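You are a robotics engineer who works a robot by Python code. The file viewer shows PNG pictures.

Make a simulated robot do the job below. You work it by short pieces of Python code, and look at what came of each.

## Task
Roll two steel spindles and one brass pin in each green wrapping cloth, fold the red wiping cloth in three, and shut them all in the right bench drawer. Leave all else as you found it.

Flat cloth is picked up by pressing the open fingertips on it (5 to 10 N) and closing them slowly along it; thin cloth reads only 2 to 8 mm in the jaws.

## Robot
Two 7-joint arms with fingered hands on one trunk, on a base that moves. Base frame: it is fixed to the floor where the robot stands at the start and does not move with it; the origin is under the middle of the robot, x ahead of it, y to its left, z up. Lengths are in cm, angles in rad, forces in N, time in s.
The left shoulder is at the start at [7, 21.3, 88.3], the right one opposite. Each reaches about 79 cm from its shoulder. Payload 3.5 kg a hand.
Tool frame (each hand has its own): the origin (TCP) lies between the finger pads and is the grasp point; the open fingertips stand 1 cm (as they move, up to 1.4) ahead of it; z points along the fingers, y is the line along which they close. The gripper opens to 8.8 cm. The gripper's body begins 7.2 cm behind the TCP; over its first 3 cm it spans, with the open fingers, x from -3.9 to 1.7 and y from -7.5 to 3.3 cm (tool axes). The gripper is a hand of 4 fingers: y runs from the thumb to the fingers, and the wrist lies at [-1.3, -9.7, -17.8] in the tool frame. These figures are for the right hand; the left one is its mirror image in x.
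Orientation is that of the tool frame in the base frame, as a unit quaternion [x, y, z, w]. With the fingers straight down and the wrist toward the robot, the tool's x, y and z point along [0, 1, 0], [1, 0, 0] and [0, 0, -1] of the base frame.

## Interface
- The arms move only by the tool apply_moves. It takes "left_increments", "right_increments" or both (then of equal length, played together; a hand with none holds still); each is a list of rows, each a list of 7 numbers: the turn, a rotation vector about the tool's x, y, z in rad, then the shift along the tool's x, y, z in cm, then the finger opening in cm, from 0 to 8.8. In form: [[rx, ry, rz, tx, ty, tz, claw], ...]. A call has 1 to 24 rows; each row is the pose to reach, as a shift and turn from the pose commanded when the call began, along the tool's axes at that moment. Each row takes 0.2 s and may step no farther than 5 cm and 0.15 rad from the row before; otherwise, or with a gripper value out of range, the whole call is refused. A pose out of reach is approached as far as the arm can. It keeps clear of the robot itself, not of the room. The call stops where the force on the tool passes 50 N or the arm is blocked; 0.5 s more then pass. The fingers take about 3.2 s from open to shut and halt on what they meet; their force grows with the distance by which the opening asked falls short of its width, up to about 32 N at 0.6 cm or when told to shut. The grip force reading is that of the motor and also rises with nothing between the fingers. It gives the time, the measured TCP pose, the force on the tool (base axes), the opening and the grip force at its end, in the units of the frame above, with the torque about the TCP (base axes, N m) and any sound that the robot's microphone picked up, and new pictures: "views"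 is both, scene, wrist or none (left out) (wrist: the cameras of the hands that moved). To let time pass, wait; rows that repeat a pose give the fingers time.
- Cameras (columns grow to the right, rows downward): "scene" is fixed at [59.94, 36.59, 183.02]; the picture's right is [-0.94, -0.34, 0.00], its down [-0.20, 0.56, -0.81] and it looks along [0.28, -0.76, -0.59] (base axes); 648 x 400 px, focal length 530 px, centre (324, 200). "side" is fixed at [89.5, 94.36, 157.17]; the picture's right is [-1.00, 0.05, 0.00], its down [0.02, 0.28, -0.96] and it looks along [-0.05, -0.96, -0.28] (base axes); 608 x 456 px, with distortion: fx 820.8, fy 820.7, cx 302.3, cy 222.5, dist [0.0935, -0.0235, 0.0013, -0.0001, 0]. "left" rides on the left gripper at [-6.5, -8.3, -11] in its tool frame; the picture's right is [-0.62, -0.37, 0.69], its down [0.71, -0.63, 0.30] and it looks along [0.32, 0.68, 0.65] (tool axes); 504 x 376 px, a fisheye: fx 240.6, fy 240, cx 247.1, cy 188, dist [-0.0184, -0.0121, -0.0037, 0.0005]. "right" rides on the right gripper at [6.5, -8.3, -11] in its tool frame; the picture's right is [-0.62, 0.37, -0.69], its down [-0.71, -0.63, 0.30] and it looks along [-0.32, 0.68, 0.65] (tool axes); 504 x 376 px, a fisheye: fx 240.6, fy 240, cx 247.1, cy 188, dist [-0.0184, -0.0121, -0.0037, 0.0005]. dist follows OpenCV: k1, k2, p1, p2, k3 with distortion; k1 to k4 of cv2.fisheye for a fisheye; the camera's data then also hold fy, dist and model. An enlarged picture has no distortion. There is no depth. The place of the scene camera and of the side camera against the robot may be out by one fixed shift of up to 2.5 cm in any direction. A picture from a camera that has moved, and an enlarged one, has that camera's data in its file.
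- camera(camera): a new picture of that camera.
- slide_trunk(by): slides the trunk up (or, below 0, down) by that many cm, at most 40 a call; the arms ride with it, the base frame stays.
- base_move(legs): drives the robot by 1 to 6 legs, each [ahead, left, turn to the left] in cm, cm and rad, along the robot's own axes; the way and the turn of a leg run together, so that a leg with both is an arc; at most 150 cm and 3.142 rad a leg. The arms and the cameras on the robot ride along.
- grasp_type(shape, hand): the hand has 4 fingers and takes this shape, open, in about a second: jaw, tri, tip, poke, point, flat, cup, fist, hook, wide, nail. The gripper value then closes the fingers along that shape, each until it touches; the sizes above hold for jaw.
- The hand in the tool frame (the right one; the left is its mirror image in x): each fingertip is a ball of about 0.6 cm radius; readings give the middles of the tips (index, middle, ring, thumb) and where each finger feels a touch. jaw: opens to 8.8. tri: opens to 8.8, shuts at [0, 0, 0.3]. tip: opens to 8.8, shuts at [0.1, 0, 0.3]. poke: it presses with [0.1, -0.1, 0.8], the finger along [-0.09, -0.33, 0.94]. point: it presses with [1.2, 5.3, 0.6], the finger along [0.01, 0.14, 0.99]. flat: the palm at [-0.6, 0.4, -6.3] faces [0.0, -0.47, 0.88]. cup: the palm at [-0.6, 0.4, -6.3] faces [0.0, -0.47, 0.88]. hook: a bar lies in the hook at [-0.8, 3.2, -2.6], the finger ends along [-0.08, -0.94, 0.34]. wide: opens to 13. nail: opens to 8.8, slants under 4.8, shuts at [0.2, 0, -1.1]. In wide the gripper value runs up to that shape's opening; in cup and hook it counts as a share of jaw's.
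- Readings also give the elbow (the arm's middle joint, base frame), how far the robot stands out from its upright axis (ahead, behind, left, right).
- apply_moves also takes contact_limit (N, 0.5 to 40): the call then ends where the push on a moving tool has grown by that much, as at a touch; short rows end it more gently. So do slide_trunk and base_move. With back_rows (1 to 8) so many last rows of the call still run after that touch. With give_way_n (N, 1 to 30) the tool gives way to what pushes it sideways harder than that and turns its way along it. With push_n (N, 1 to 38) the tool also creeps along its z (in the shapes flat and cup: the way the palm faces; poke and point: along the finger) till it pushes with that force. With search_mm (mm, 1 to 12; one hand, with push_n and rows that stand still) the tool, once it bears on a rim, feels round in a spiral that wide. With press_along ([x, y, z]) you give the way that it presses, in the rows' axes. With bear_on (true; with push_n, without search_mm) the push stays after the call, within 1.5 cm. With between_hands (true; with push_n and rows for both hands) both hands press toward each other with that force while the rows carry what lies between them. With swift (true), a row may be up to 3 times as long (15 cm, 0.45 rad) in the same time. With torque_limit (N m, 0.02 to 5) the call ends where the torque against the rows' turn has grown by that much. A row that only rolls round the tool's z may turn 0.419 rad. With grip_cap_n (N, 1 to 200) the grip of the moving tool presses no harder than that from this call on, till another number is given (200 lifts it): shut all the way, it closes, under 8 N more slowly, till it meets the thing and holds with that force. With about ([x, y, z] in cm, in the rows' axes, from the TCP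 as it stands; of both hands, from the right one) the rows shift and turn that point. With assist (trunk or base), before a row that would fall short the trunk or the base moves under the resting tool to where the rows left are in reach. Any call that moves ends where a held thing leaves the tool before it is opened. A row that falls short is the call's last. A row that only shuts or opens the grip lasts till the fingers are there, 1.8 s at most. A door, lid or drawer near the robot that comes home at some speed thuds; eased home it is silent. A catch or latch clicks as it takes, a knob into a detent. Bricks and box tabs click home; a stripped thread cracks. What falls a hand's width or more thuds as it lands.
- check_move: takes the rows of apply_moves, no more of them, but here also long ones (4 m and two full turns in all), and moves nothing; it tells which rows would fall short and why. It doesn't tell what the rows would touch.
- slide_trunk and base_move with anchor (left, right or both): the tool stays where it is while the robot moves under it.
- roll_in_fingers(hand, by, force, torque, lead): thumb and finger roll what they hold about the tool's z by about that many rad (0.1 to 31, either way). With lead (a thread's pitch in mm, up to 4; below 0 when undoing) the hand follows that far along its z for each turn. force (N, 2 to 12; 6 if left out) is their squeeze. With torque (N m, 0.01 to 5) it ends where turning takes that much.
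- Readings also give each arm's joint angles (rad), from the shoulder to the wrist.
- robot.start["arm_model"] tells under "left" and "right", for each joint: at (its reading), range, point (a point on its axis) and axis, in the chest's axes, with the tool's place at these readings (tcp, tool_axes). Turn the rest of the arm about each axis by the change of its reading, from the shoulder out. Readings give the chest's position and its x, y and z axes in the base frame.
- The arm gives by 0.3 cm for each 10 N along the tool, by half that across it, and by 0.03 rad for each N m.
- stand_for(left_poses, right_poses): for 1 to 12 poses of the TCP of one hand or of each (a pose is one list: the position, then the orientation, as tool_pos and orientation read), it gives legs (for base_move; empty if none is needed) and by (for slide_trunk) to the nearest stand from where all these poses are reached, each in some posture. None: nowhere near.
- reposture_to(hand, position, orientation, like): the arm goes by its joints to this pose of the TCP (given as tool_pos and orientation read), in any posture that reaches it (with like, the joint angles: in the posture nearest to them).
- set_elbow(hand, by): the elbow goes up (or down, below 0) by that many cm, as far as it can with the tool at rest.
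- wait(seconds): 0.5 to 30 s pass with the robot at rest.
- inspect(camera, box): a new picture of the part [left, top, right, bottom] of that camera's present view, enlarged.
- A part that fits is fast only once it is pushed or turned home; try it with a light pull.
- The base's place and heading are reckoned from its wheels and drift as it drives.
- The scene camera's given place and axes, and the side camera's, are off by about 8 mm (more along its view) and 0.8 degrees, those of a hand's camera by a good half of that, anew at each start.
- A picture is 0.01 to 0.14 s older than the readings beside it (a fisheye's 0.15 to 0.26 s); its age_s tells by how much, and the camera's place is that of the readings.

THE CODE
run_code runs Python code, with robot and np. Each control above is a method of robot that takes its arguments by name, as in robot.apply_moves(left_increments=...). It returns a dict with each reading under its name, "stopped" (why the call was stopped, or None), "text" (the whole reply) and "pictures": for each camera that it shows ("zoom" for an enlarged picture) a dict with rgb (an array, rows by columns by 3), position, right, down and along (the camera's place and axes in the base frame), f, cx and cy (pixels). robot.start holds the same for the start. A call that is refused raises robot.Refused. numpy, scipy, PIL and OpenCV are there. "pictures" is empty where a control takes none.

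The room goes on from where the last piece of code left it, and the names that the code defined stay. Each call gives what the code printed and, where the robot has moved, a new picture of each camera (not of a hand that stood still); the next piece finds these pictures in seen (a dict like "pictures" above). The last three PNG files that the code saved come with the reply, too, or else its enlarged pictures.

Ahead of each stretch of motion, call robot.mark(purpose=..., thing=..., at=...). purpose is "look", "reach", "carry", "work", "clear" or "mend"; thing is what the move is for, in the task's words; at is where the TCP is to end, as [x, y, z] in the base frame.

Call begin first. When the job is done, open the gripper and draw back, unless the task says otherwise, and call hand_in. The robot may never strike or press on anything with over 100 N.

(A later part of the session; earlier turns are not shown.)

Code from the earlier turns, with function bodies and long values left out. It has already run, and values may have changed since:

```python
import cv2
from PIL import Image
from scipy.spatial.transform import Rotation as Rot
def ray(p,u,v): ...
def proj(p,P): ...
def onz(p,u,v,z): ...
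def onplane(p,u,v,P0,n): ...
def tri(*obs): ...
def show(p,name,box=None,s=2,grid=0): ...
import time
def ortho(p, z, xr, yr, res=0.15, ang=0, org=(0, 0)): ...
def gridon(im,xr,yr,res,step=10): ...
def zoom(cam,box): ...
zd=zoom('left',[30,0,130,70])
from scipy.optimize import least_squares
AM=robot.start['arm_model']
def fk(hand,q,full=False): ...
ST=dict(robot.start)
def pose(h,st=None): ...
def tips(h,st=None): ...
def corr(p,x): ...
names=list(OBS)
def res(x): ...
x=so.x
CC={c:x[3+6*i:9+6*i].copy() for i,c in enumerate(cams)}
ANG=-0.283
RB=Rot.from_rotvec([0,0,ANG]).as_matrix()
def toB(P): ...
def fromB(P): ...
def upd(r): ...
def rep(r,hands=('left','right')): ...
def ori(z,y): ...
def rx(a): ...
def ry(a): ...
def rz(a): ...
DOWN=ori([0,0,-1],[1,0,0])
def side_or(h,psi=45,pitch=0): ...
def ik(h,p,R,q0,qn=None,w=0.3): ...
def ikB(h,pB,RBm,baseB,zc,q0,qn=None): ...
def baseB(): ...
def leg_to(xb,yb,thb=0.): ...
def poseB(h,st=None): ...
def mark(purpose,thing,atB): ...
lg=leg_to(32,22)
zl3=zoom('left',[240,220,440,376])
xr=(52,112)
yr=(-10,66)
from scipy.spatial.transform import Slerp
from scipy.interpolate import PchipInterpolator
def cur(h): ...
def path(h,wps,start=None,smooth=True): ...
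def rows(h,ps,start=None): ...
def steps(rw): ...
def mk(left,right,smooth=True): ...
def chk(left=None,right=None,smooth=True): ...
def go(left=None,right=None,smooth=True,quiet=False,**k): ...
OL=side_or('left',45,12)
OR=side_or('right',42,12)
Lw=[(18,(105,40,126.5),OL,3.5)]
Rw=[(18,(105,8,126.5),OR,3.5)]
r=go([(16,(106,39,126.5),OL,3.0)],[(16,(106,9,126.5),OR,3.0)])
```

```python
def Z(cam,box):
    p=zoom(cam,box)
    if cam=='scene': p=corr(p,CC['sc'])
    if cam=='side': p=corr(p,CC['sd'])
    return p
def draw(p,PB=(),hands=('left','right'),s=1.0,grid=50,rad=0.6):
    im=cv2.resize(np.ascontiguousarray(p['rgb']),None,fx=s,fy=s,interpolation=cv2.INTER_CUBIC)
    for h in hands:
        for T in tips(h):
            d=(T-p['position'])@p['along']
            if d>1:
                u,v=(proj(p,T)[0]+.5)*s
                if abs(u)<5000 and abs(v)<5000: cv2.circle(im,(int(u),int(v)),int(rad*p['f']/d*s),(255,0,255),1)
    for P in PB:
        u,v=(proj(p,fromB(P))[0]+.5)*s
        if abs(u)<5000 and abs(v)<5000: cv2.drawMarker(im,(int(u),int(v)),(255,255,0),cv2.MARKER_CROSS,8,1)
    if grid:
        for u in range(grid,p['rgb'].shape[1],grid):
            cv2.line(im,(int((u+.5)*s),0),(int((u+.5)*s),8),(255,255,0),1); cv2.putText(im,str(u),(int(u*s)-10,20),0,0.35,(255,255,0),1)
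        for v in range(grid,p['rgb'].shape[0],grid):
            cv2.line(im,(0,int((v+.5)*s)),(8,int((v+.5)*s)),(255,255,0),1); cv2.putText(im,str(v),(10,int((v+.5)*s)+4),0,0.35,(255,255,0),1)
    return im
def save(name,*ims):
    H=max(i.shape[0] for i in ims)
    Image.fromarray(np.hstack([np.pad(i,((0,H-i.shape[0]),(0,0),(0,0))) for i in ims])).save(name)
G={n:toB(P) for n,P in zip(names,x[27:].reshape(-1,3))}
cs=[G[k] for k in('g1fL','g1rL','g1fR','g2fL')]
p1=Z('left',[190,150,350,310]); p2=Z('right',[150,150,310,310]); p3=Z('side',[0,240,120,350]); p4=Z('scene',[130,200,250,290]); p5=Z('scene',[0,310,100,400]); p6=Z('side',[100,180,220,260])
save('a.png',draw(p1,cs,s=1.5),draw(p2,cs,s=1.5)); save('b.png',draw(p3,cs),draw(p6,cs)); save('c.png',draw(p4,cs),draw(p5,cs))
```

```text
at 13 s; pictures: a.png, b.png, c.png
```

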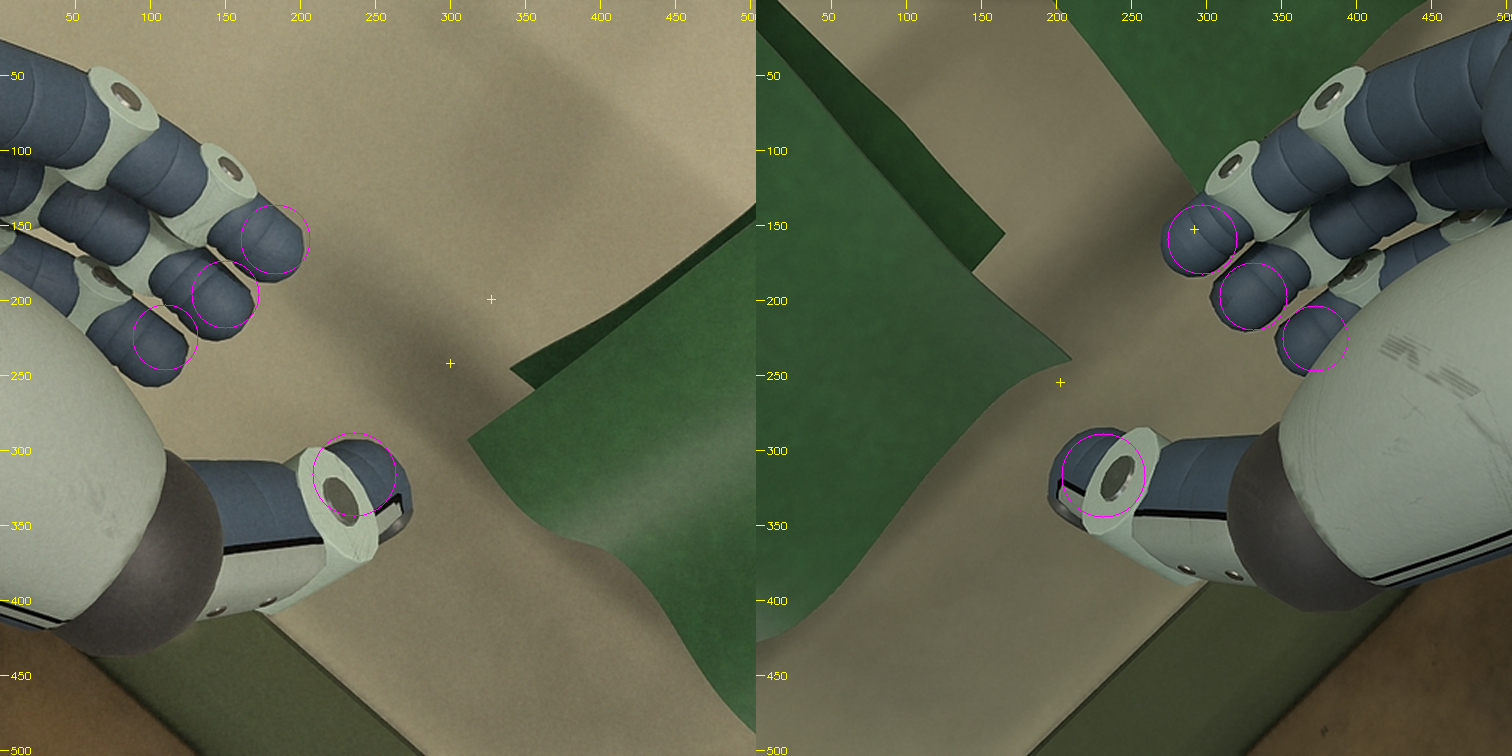

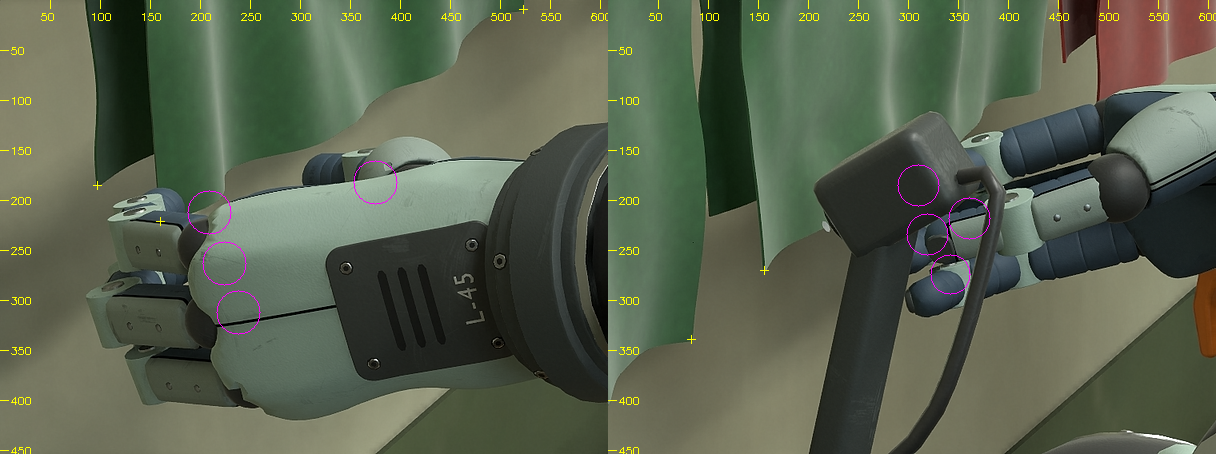

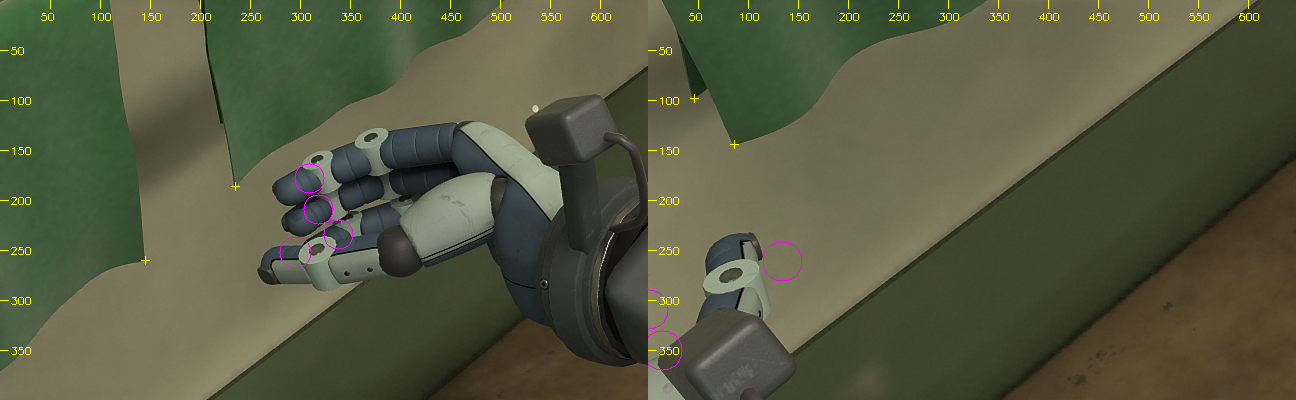

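```python
def solve_off(h,tipobs,camobs):
    T=tips(h)
    def f(d):
        r=[]
        for p,i,u,v in tipobs:
            o,dr=ray(p,u,v); r+=list(np.cross(dr,T[i]+d-o))
        for p,PB,u,v in camobs:
            o,dr=ray(p,u,v); r+=list(np.cross(dr,fromB(PB)-o-d))
        return np.array(r)
    s=least_squares(f,np.zeros(3)); return toB(s.x),np.linalg.norm(s.fun.reshape(-1,3),axis=1)
dL,e=solve_off('left',[(p3,0,160,208),(p3,3,325,173),(p5,3,80,256)],[(p1,G['g1fL'],313,286),(p1,G['g1rL'],341.5,239)]); print(dL,e)
dR,e=solve_off('right',[(p4,0,288,190),(p4,1,297,221),(p4,3,275,263),(p6,2,315,298)],[(p2,G['g1fR'],215,239)]); print(dR,e)
zdc=corr(zd,CC['L'])
p2c=corr(p2,np.r_[fromB(dR),0,0,0])
P,e=tri((p2c,170,156),(zdc,393,199)); print('g1rR',toB(P),e)
print(toB(tri((p2c,215,239),(zdc,414,234))[0]),G['g1fR'],G['g1fL'],G['g1rL'],G['g2fL'])
print(toB(tips('left'))+dL,toB(tips('right'))+dR)
```

```text
[0.81 1.07 0.48] [0.09 0.1  0.16 0.1  0.14]
[ 0.55  0.67 -0.45] [0.04 0.04 0.12 0.11 0.11]
g1rR [114.55  11.48 125.59] [0.05, 0.05]
[112.64  12.17 123.14] [112.63  12.24 123.13] [112.36  35.34 124.1 ] [114.26  35.3  124.99] [112.53   7.64 123.8 ]
[[108.46  41.4  127.11]
 [108.16  41.4  125.73]
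 [107.71  41.68 124.49]
 [105.22  38.5  127.16]] [[108.12   8.38 126.25]
 [107.9    8.4  124.8 ]
 [107.4    8.09 123.57]
 [105.22  11.66 126.36]]
at 13 s; pictures: none, as the robot has not moved
```

```python
iL=np.array([1.79,1.29,0.14]); iR=np.array([1.68,-1.36,0.17])
def LT(i): return np.array(i)-iL-dL
def RT(i): return np.array(i)-iR-dR
Lw=[(4,LT((112.6,36.9,126.3)),OL,3.0),(2,LT((113.5,36.4,126.3)),OL,3.0),(4,LT((113.45,33.9,126.3)),OL,3.0)]
Rw=[(4,RT((112.6,10.9,125.3)),OR,3.0),(2,RT((113.7,11.2,125.3)),OR,3.0),(4,RT((113.65,13.6,125.3)),OR,3.0)]
for w in Rw: pass
Rw=[(n,p,R,2.75) for n,p,R,w in Rw]
mark('reach','green wrapping cloth',Lw[-1][1])
r=go(Lw,Rw)
p1=Z('left',[190,150,350,310]); p2=Z('right',[150,150,310,310]); p3=Z('side',[0,220,120,330]); p4=Z('scene',[110,200,230,290]); p5=Z('scene',[0,300,100,390]); p6=Z('side',[80,180,200,260])
save('a.png',draw(p1,s=1.5),draw(p2,s=1.5)); save('b.png',draw(p3,hands=()),draw(p6,hands=())); save('c.png',draw(p4,hands=()),draw(p5,hands=()))
```

```text
t 15.8 stopped: None
left B [110.72  31.61 125.89] z [ 0.69 -0.71 -0.15] y [ 0.69  0.71 -0.15] F [ 1.72 -0.54 -0.8 ] w 2.99 gf 0.0 q [1.99 0.35 0.96 1.14 0.26 0.38 0.73]
right B [111.28  14.3  125.74] z [ 0.72  0.67 -0.15] y [ 0.66 -0.74 -0.14] F [-0.11  0.38 -0.5 ] w 2.62 gf 0.1 q [ 2.19 -0.22 -0.02  1.1   0.04  0.28  1.76]
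at 16 s; pictures: scene, right, left, side, a.png, b.png, c.png
```

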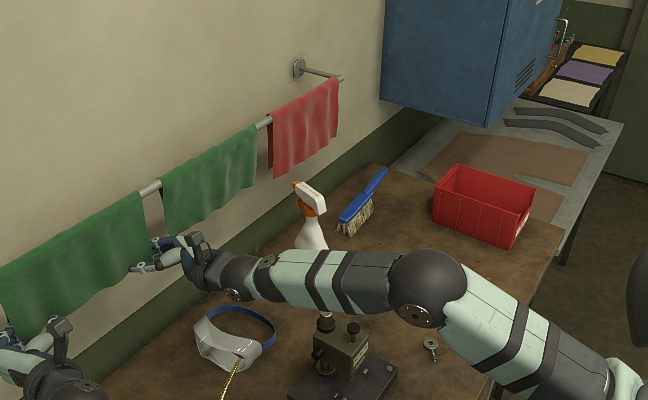

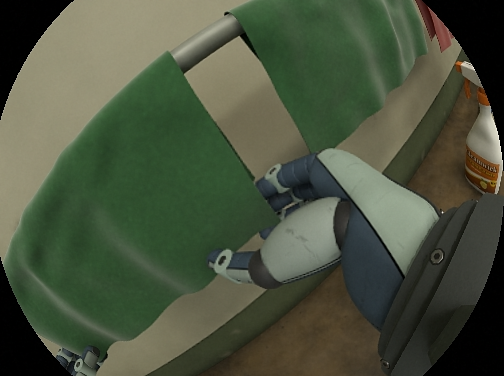

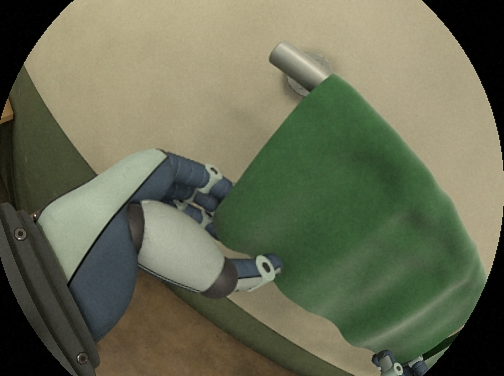

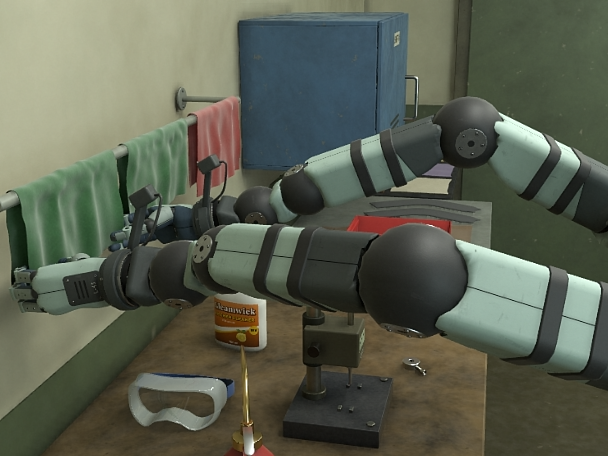

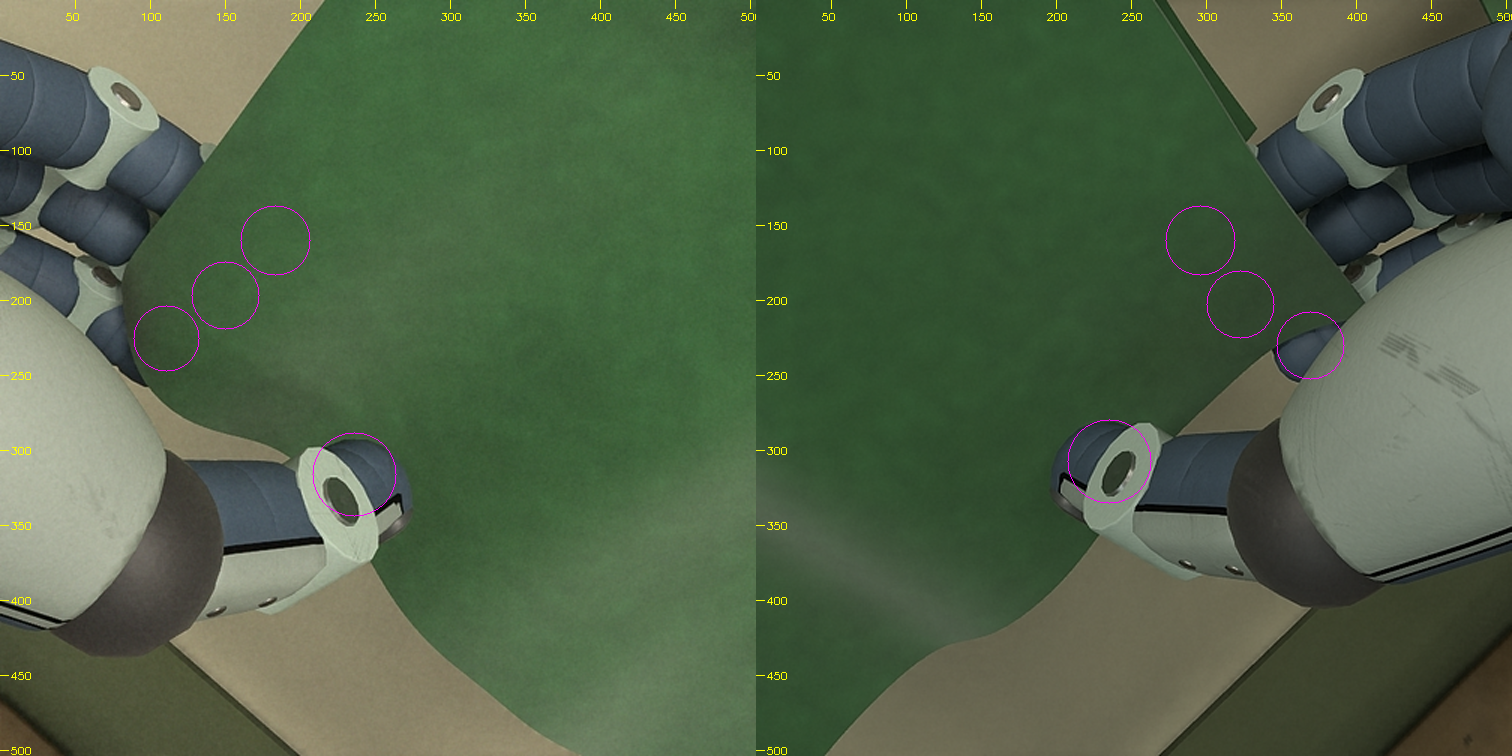

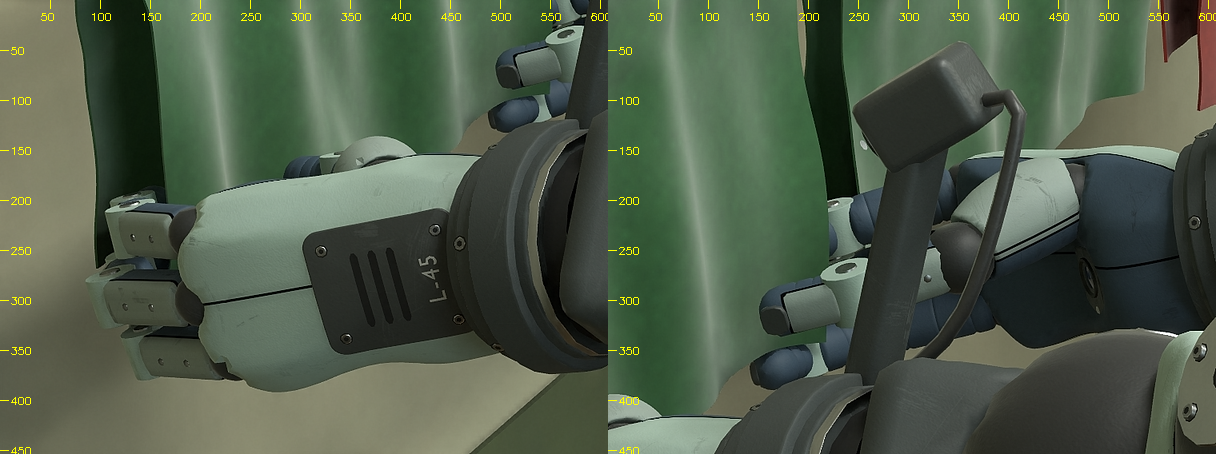

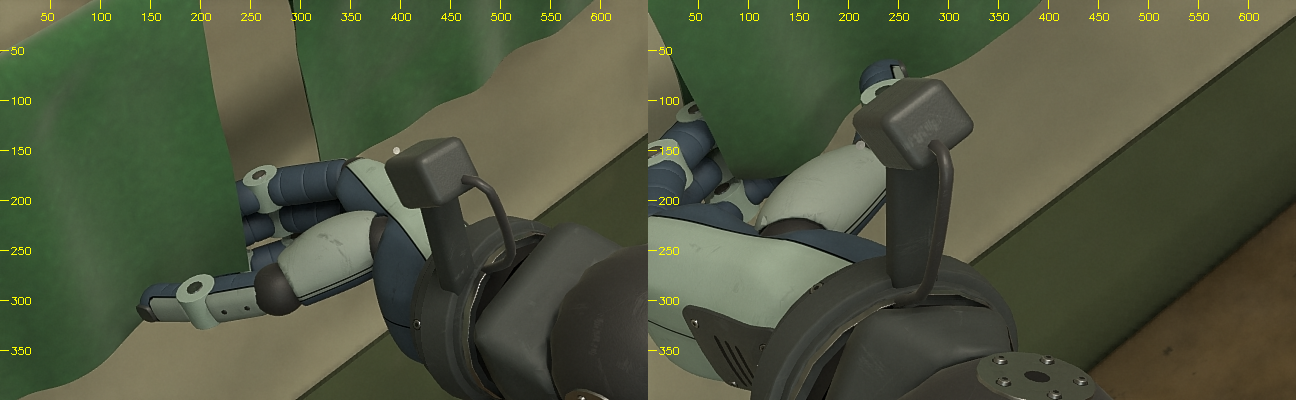

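```python
pl,_,_=cur('left'); pr,_,_=cur('right')
mark('work','green wrapping cloth',pl+[0.5,0.7,0.2])
r=go([(5,pl+[0.5,0.7,0.2],OL,0),(3,None,None,0)],[(5,pr+[0.5,-0.7,0],OR,0),(3,None,None,0)],grip_cap_n=15)
print(ST['left_fingertips'],ST['right_fingertips'])
p1=Z('left',[190,150,350,310]); p2=Z('right',[150,150,310,310])
save('a.png',draw(p1,s=1.5),draw(p2,s=1.5))
```

```text
t 17.9 stopped: None
left B [111.21  32.28 126.09] z [ 0.69 -0.71 -0.15] y [ 0.69  0.71 -0.15] F [ 1.9 -0.8 -0.6] w 0.0 gf 14.9 q [1.98 0.35 0.96 1.11 0.25 0.35 0.72]
right B [111.75  13.6  125.72] z [ 0.73  0.67 -0.16] y [ 0.65 -0.75 -0.14] F [ 0.42  0.33 -0.2 ] w 0.0 gf 14.8 q [ 2.18 -0.21 -0.03  1.07  0.04  0.25  1.75]
[[-0.39, 0.15, 0.33], [0.92, -0.03, 0.42], [2.29, -0.26, 0.06], [0.13, -0.81, 0.42]] [[0.79, 0.42, 0.41], [-0.82, 0.24, 0.42], [-2.3, -0.15, 0.08], [0.23, -0.16, 0.29]]
at 19 s; pictures: scene, right, left, side, a.png
```

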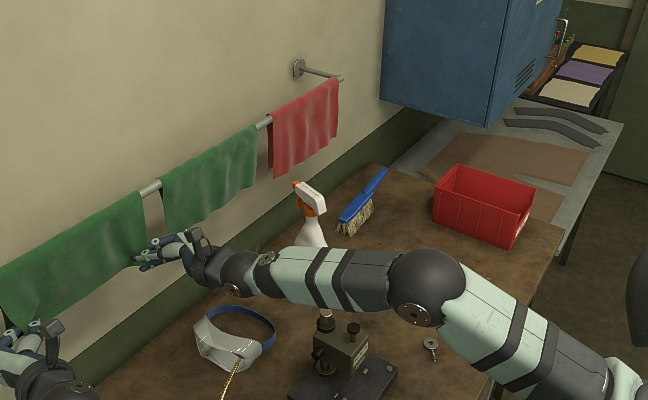

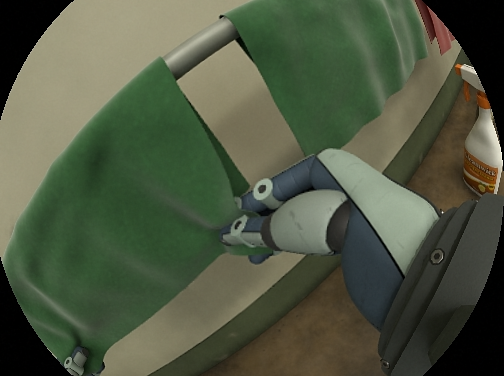

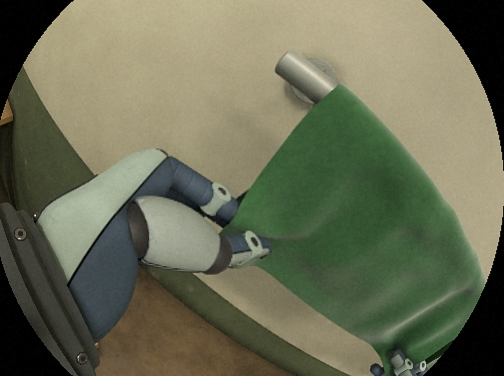

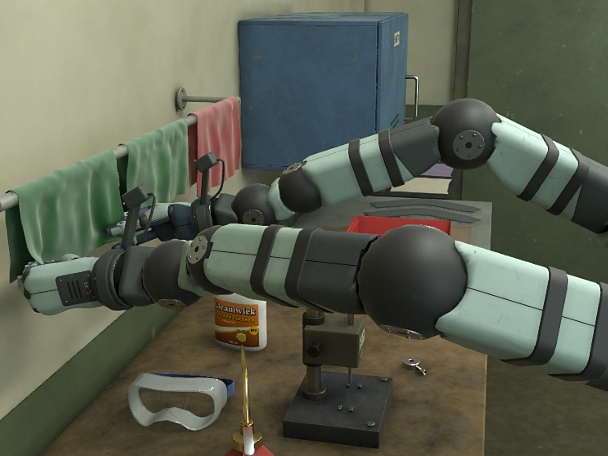

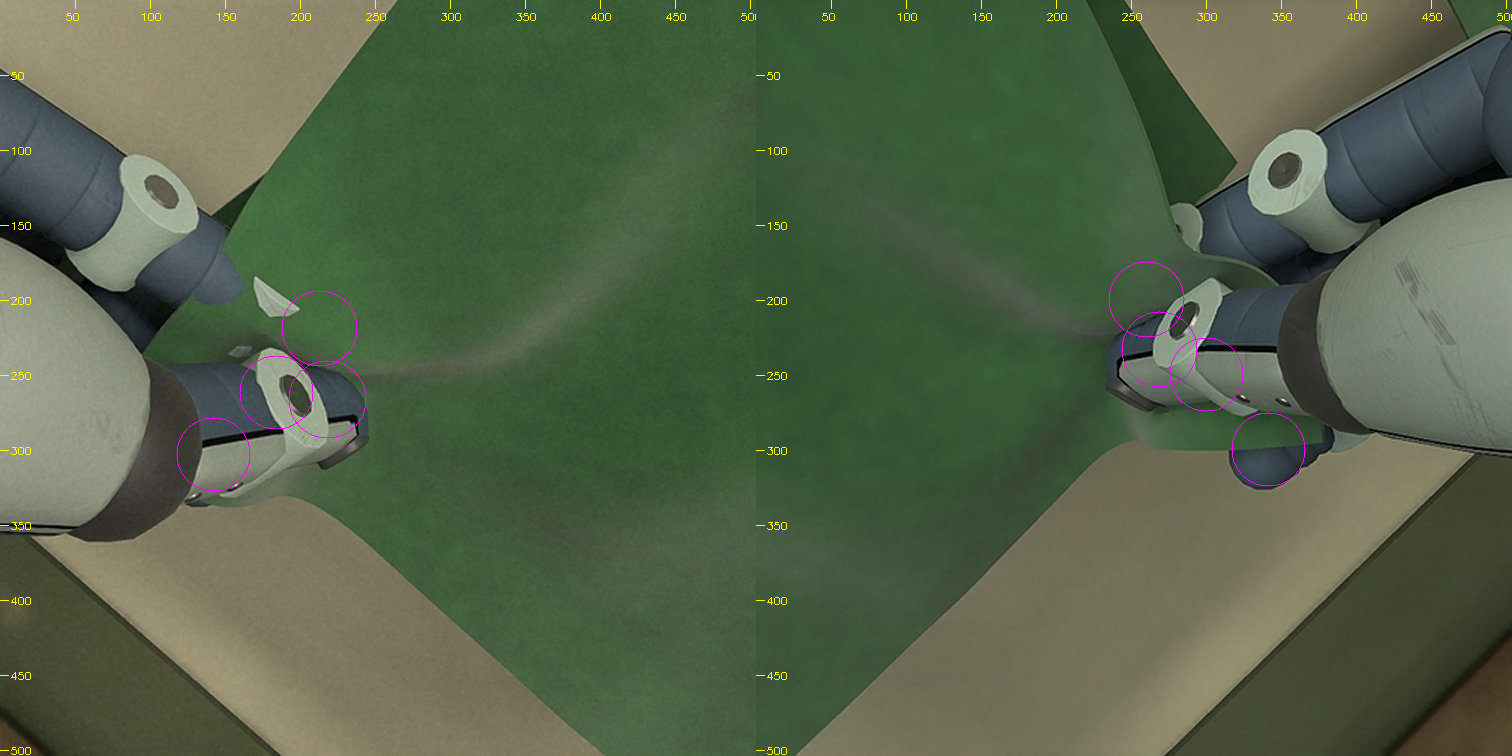

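```python
OL2=side_or('left',45,30); OR2=side_or('right',45,30)
mark('carry','green wrapping cloth',[101,31,139])
r=go([(4,(106,32.3,129),side_or('left',45,20),0),(5,(101,31.5,139),OL2,0)],[(4,(106.3,13.5,129.3),side_or('right',44,20),0),(5,(101.3,12.7,139.6),OR2,0)])
```

```text
t 21.5 stopped: None
left B [101.    31.52 138.93] z [ 0.61 -0.71 -0.35] y [ 0.61  0.7  -0.36] F [ 1.76 -0.32 -0.5 ] w 0.0 gf 14.9 q [ 2.38  0.36  1.14  1.21  0.9  -0.05  0.89]
right B [101.28  12.58 139.57] z [ 0.61  0.71 -0.35] y [ 0.62 -0.7  -0.35] F [-0.    0.73 -0.4 ] w 0.0 gf 14.8 q [ 2.7  -0.13  0.    1.29 -0.16 -0.33  1.75]
at 22 s; pictures: scene, right, left, side
```

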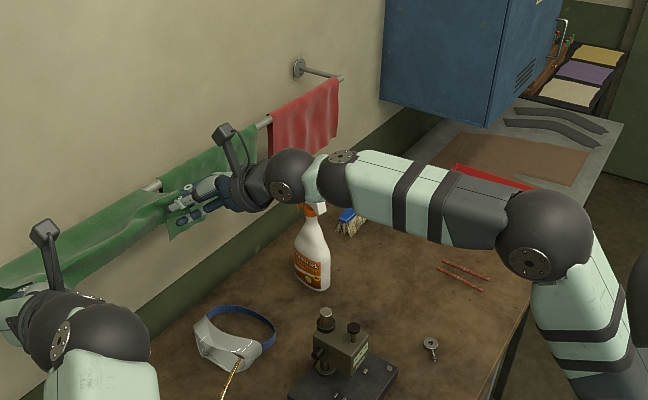

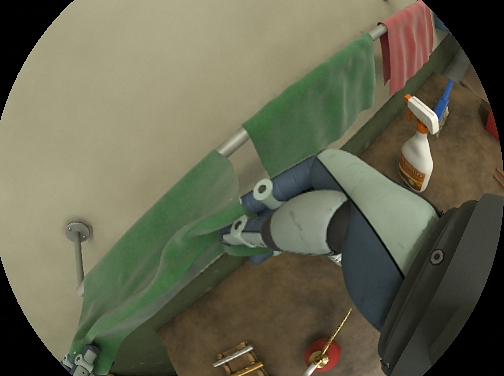

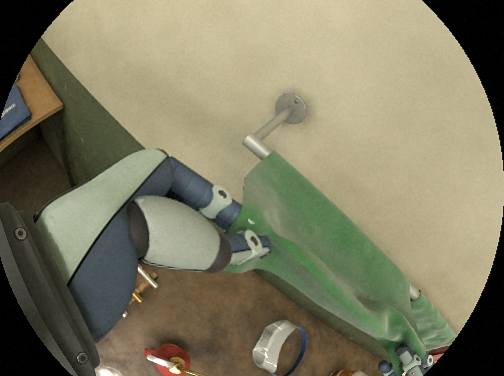

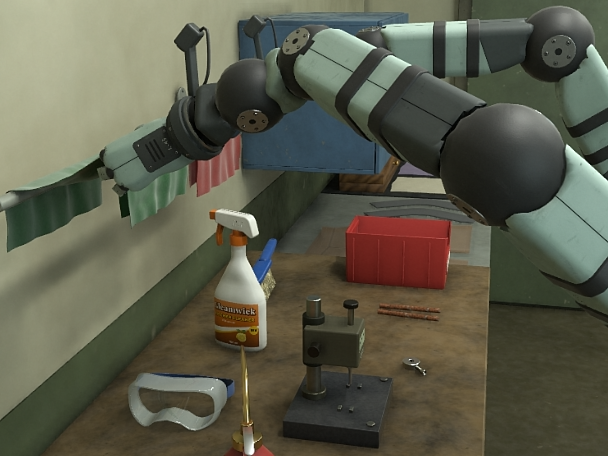

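```python
lo,hi=np.array(AM['left']['range']).T
def margin(q): return np.minimum(q-lo,hi-q).min()
def best(h,pB,Rm,base,zc):
    out=None
    for q0 in ([2.4,0.3,1.0,1.6,0.8,0,0.8],[2,0.5,0.5,1.8,0.3,1,0.8],[1.5,0.7,1.2,1.8,0,1.2,-0.5],[2.3,0,0.2,1.7,0,0.5,0]):
        q,e,J=ikB(h,pB,Rm,base,zc,q0,(lo+hi)/2)
        sc_=margin(q)-e*5
        if out is None or sc_>out[0]: out=(sc_,q,e)
    return out
tests=[('left',(84,28.4,114),side_or('left',45,45)),('left',(60,28.4,91.5),side_or('left',45,55)),('left',(75.5,45.5,93),DOWN),('left',(86.5,45.5,93),DOWN),('left',(65,19,91.5),DOWN),('left',(60,28,90.5),ry(-40)@DOWN),('left',(68,19,92),ry(50)@DOWN),('left',(80,19,92),ry(50)@DOWN),('left',(66,19,92),ry(-30)@DOWN)]
for bx in(6,12,18):
  for zc in(100,110,120):
    print(bx,zc,[round(best(h,p,Rm,(bx,19),zc)[0],2) for h,p,Rm in tests])
```

```text
6 100 [np.float64(-10.28), np.float64(0.53), np.float64(0.56), np.float64(-16.29), np.float64(0.26), np.float64(0.25), np.float64(-19.65), np.float64(-47.3), np.float64(0.34)]
6 110 [np.float64(-0.34), np.float64(0.5), np.float64(0.6), np.float64(-14.83), np.float64(0.27), np.float64(0.35), np.float64(-16.61), np.float64(-44.92), np.float64(0.31)]
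6 120 [np.float64(0.41), np.float64(0.59), np.float64(0.6), np.float64(-18.53), np.float64(0.23), np.float64(0.5), np.float64(-17.76), np.float64(-46.62), np.float64(0.34)]
12 100 [np.float64(0.33), np.float64(0.27), np.float64(0.47), np.float64(-0.25), np.float64(0.36), np.float64(0.05), np.float64(-5.09), np.float64(-33.52), np.float64(0.32)]
12 110 [np.float64(0.55), np.float64(0.25), np.float64(0.65), np.float64(0.49), np.float64(0.34), np.float64(0.15), np.float64(-2.3), np.float64(-30.65), np.float64(0.4)]
12 120 [np.float64(0.67), np.float64(0.36), np.float64(0.73), np.float64(0.27), np.float64(0.3), np.float64(0.29), np.float64(-3.91), np.float64(-31.84), np.float64(0.54)]
18 100 [np.float64(0.46), np.float64(0.04), np.float64(0.3), np.float64(0.57), np.float64(0.38), np.float64(-14.7), np.float64(0.13), np.float64(-19.65), np.float64(0.22)]
18 110 [np.float64(0.58), np.float64(-0.25), np.float64(0.51), np.float64(0.62), np.float64(0.37), np.float64(-3.74), np.float64(0.11), np.float64(-16.61), np.float64(0.22)]
18 120 [np.float64(0.69), np.float64(0.14), np.float64(0.77), np.float64(0.62), np.float64(0.3), np.float64(0.07), np.float64(0.09), np.float64(-17.76), np.float64(0.35)]
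at 22 s; pictures: none, as the robot has not moved
```

```python
mark('carry','green wrapping cloth',[84.3,28.8,139])
r=upd(robot.base_move(legs=[leg_to(15,18.5)])); rep(r); print(baseB())
```

```text
t 24.3 stopped: None
left B [ 84.37  28.46 139.03] z [ 0.61 -0.71 -0.35] y [ 0.62  0.7  -0.36] F [ 1.57 -0.38 -0.8 ] w 0.0 gf 15.0 q [ 2.38  0.36  1.14  1.21  0.89 -0.05  0.89]
right B [ 84.62   9.57 139.69] z [ 0.61  0.71 -0.35] y [ 0.61 -0.71 -0.35] F [ 0.19  0.78 -0.5 ] w 0.0 gf 15.2 q [ 2.69 -0.13  0.01  1.28 -0.15 -0.34  1.76]
[15.33 18.54  0.  ]
at 25 s; pictures: scene, right, left, side
```

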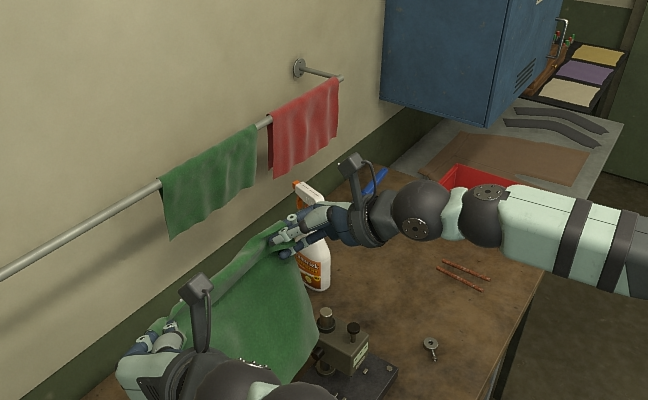

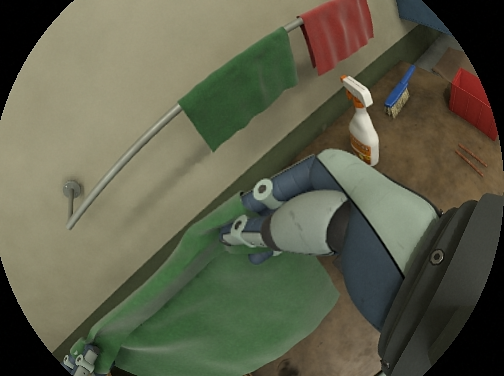

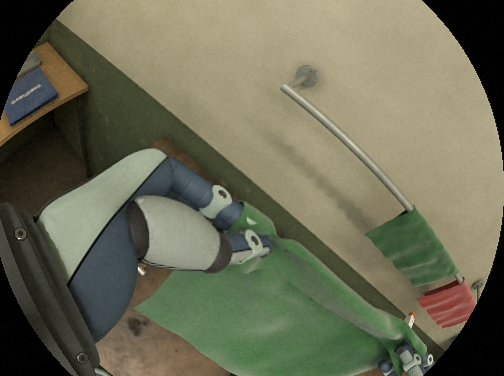

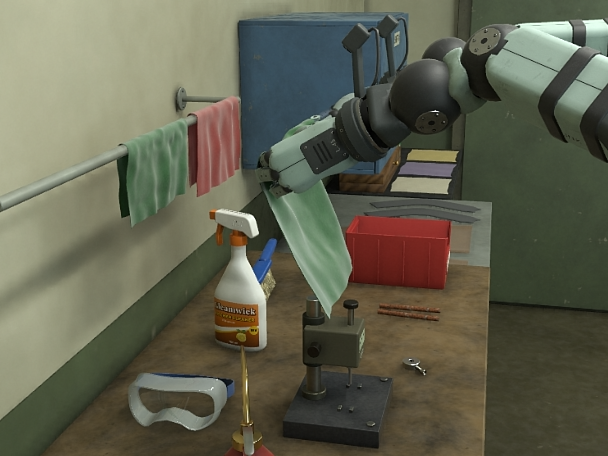

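```python
time.sleep(2)
a=Z('side',[220,100,420,350]); b=robot.camera(camera='left')['pictures']['left']; c=robot.camera(camera='right')['pictures']['right']
save('a.png',draw(a,s=1.5)); save('b.png',draw(b,s=1.5,hands=()),draw(c,s=1.5,hands=()))
```

```text
at 28 s; pictures: a.png, b.png
```

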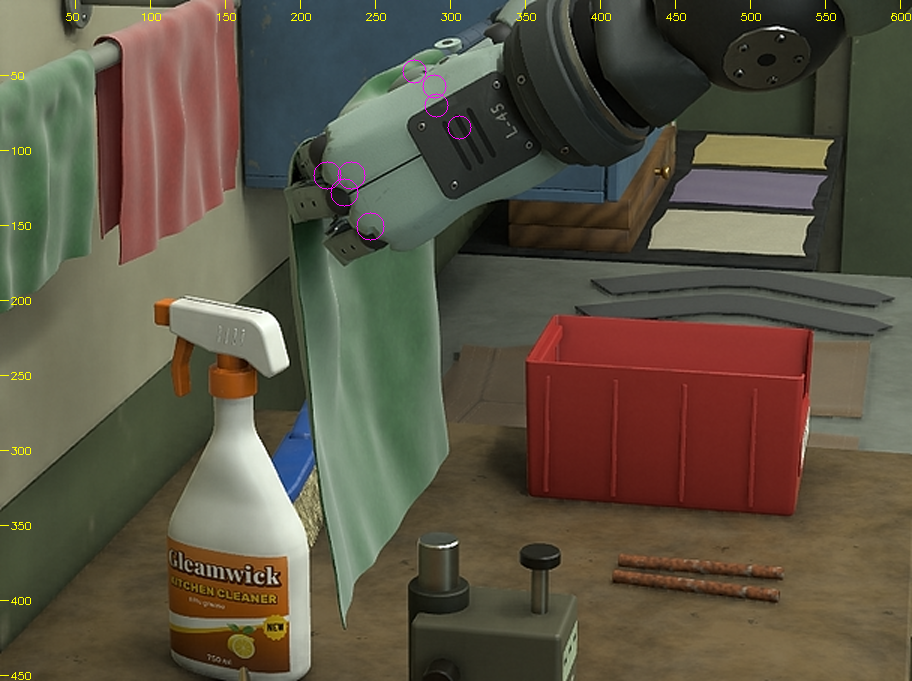

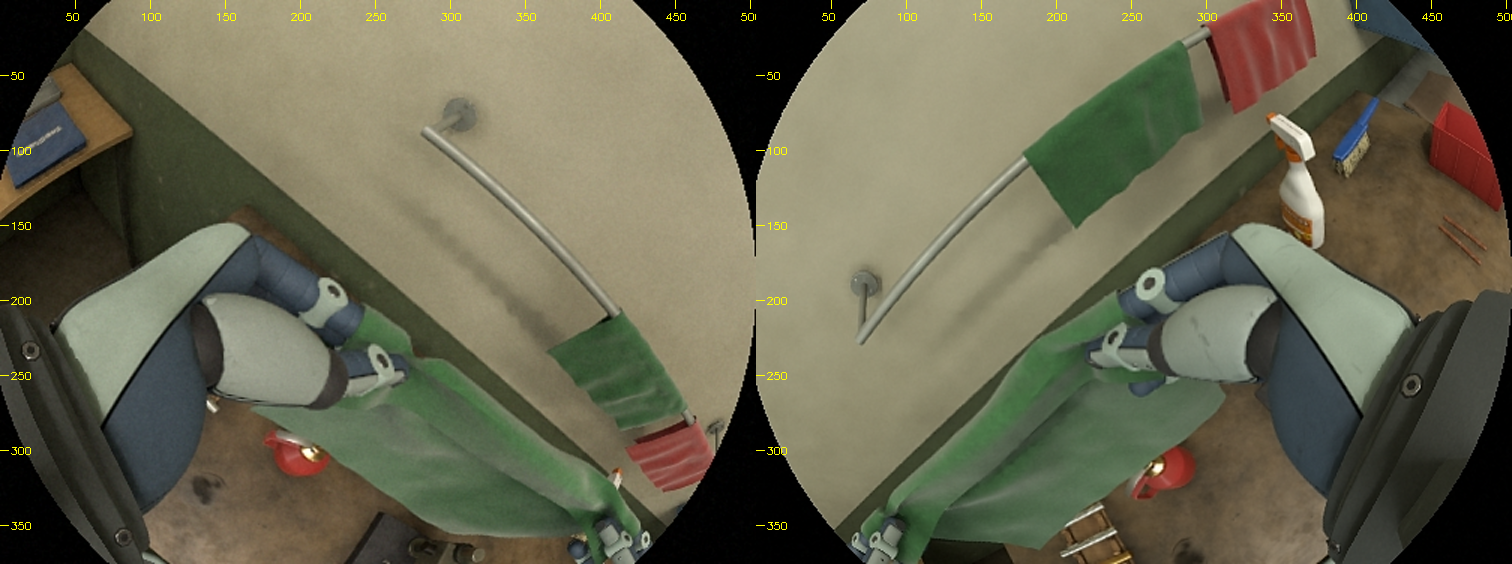

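```python
zl4=Z('left',[120,240,260,376]); zr4=Z('right',[150,230,340,376])
save('a.png',draw(zl4,s=1.5,hands=()),draw(zr4,s=1.5,hands=()))
ac=corr(a,np.r_[-fromB((dL+dR)/2),0,0,0])
print('BL',*[toB(v) if i==0 else v for i,v in enumerate(tri((ac,230,419),(b,168,271),(c,189,365)))])
print('BR',*[toB(v) if i==0 else v for i,v in enumerate(tri((ac,298,303),(c,312,263)))])
xr=(52,112);yr=(-10,66)
zl5=Z('left',[60,250,330,376])
Image.fromarray(gridon(ortho(b,90,xr,yr,0.08,ANG),xr,yr,0.08,5)).save('b.png')
Image.fromarray(gridon(ortho(zr4,90,xr,yr,0.08,ANG),xr,yr,0.08,5)).save('c.png')
```

```text
BL [ 83.34  31.37 121.12] [0.78, 0.1, 0.8]
BR [ 84.85   7.08 120.45] [1.15, 1.15]
at 33 s; pictures: a.png, b.png, c.png
```

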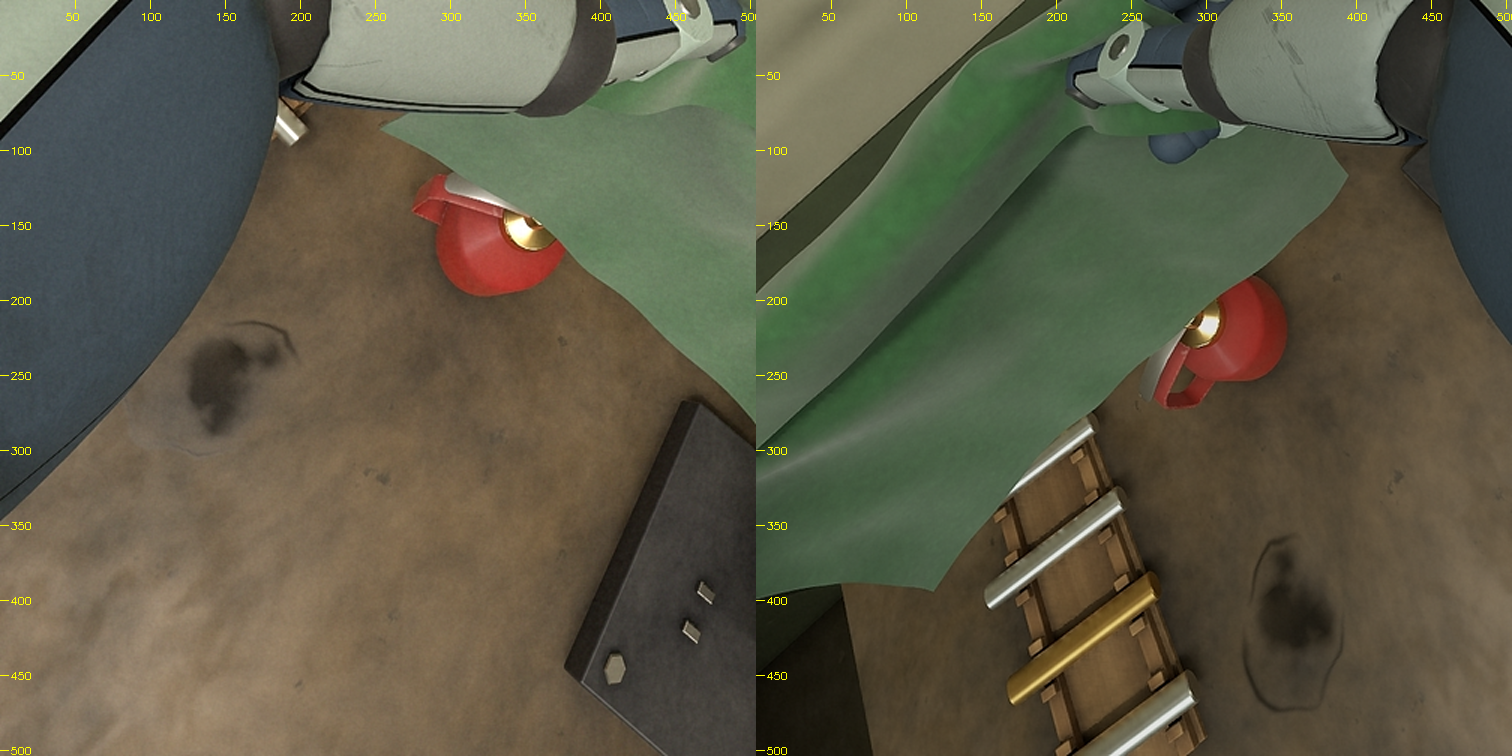

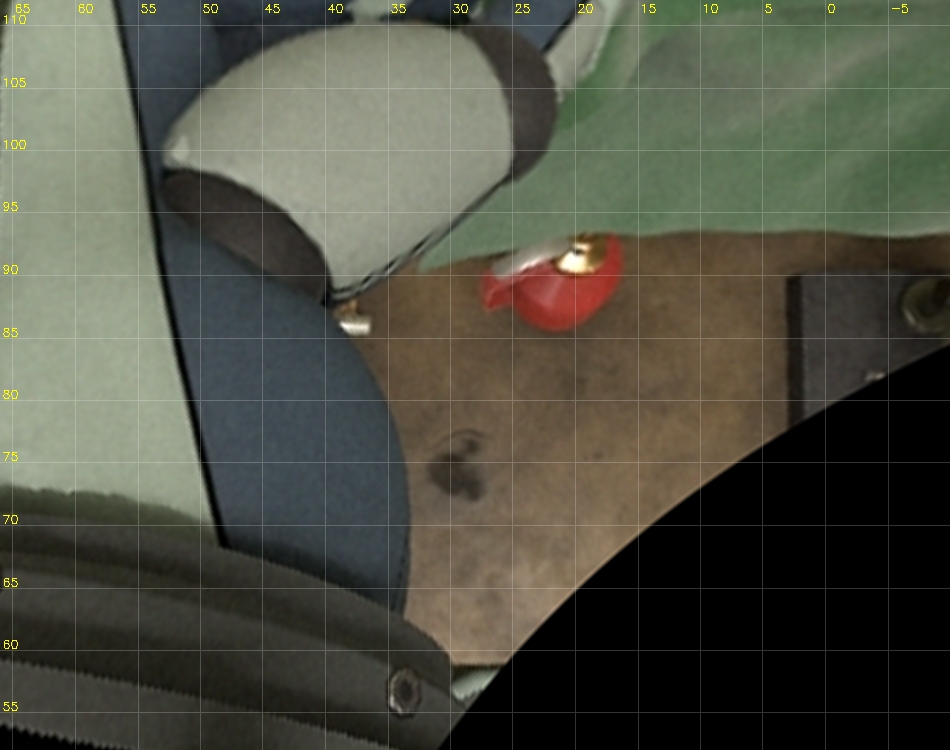

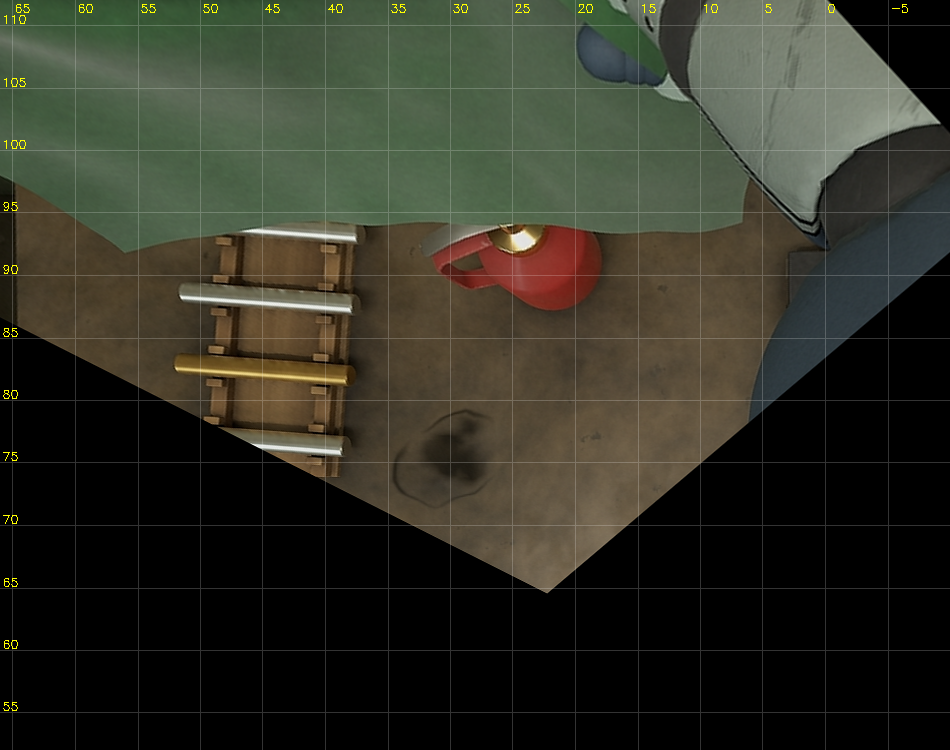

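```python
def two(seq,yc,half,dz=0.6,w=0):
    L=[(n,(x_,yc+half,z_),side_or('left',45,pt),w) for n,x_,z_,pt in seq]
    R_=[(n,(x_+0.25,yc-half,z_+dz),side_or('right',45,pt),w) for n,x_,z_,pt in seq]
    return L,R_
Lw,Rw=two([(9,83.6,113.5,48),(2,82.8,110.3,50),(3,78.3,105.8,52),(5,70,98.7,55),(5,62,93,58)],19.2,9.5)
chk(Lw,Rw)
```

```text
{'left_increments': (24, (np.float64(3.73), np.float64(0.035))), 'right_increments': (24, (np.float64(3.74), np.float64(0.035)))}
every row is in reach
left fingertips at the last pose, as now bent (base frame): [[68.1, 9.9, 93.0], [67.3, 10.1, 92.2], [65.7, 10.6, 91.7], [67.2, 9.7, 93.0]]
right fingertips at the last pose, as now bent (base frame): [[63.8, -8.4, 93.6], [62.2, -7.8, 92.7], [60.8, -7.4, 92.3], [62.8, -7.7, 93.5]]
at 36 s; pictures: scene, side
```

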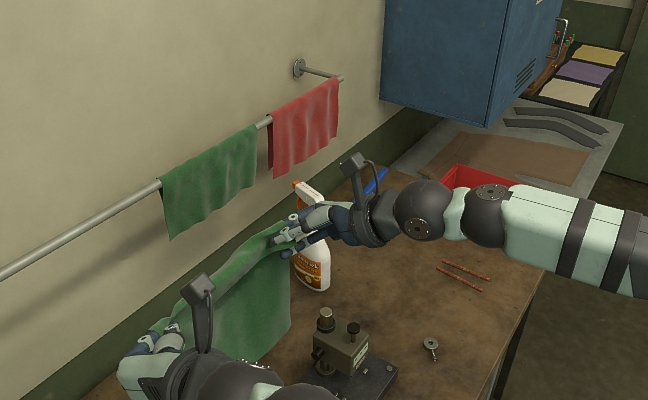

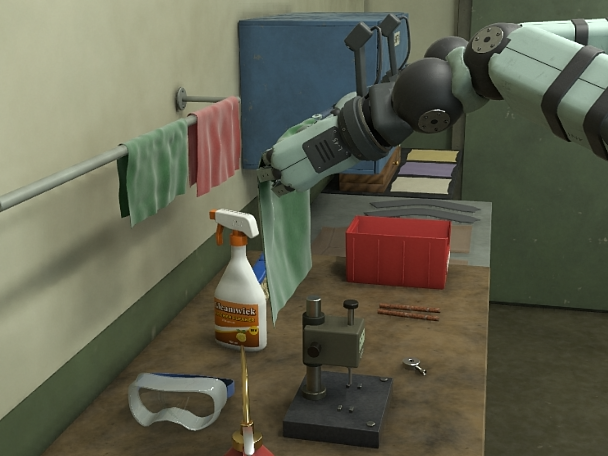

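```python
Lw,Rw=two([(4,82.8,128,38),(7,83.0,113.5,50)],19.2,9.5)
mark('carry','green wrapping cloth',[62,28.7,93])
r=go(Lw,Rw)
b=robot.camera(camera='left')['pictures']['left']; c=robot.camera(camera='right')['pictures']['right']
save('b.png',draw(b,s=1.5,hands=()),draw(c,s=1.5,hands=()))
```

```text
t 38.9 stopped: None
left B [ 83.12  28.75 113.36] z [ 0.46 -0.71 -0.54] y [ 0.46  0.71 -0.54] F [ 1.72 -0.54 -0.8 ] w 0.0 gf 15.2 q [2.05 0.42 1.03 1.42 0.8  0.04 1.01]
right B [ 83.38   9.71 113.93] z [ 0.45  0.71 -0.54] y [ 0.45 -0.71 -0.55] F [-0.24  0.45 -0.6 ] w 0.0 gf 15.4 q [ 2.37 -0.14  0.02  1.46 -0.13 -0.19  1.74]
at 39 s; pictures: scene, right, left, side, b.png
```

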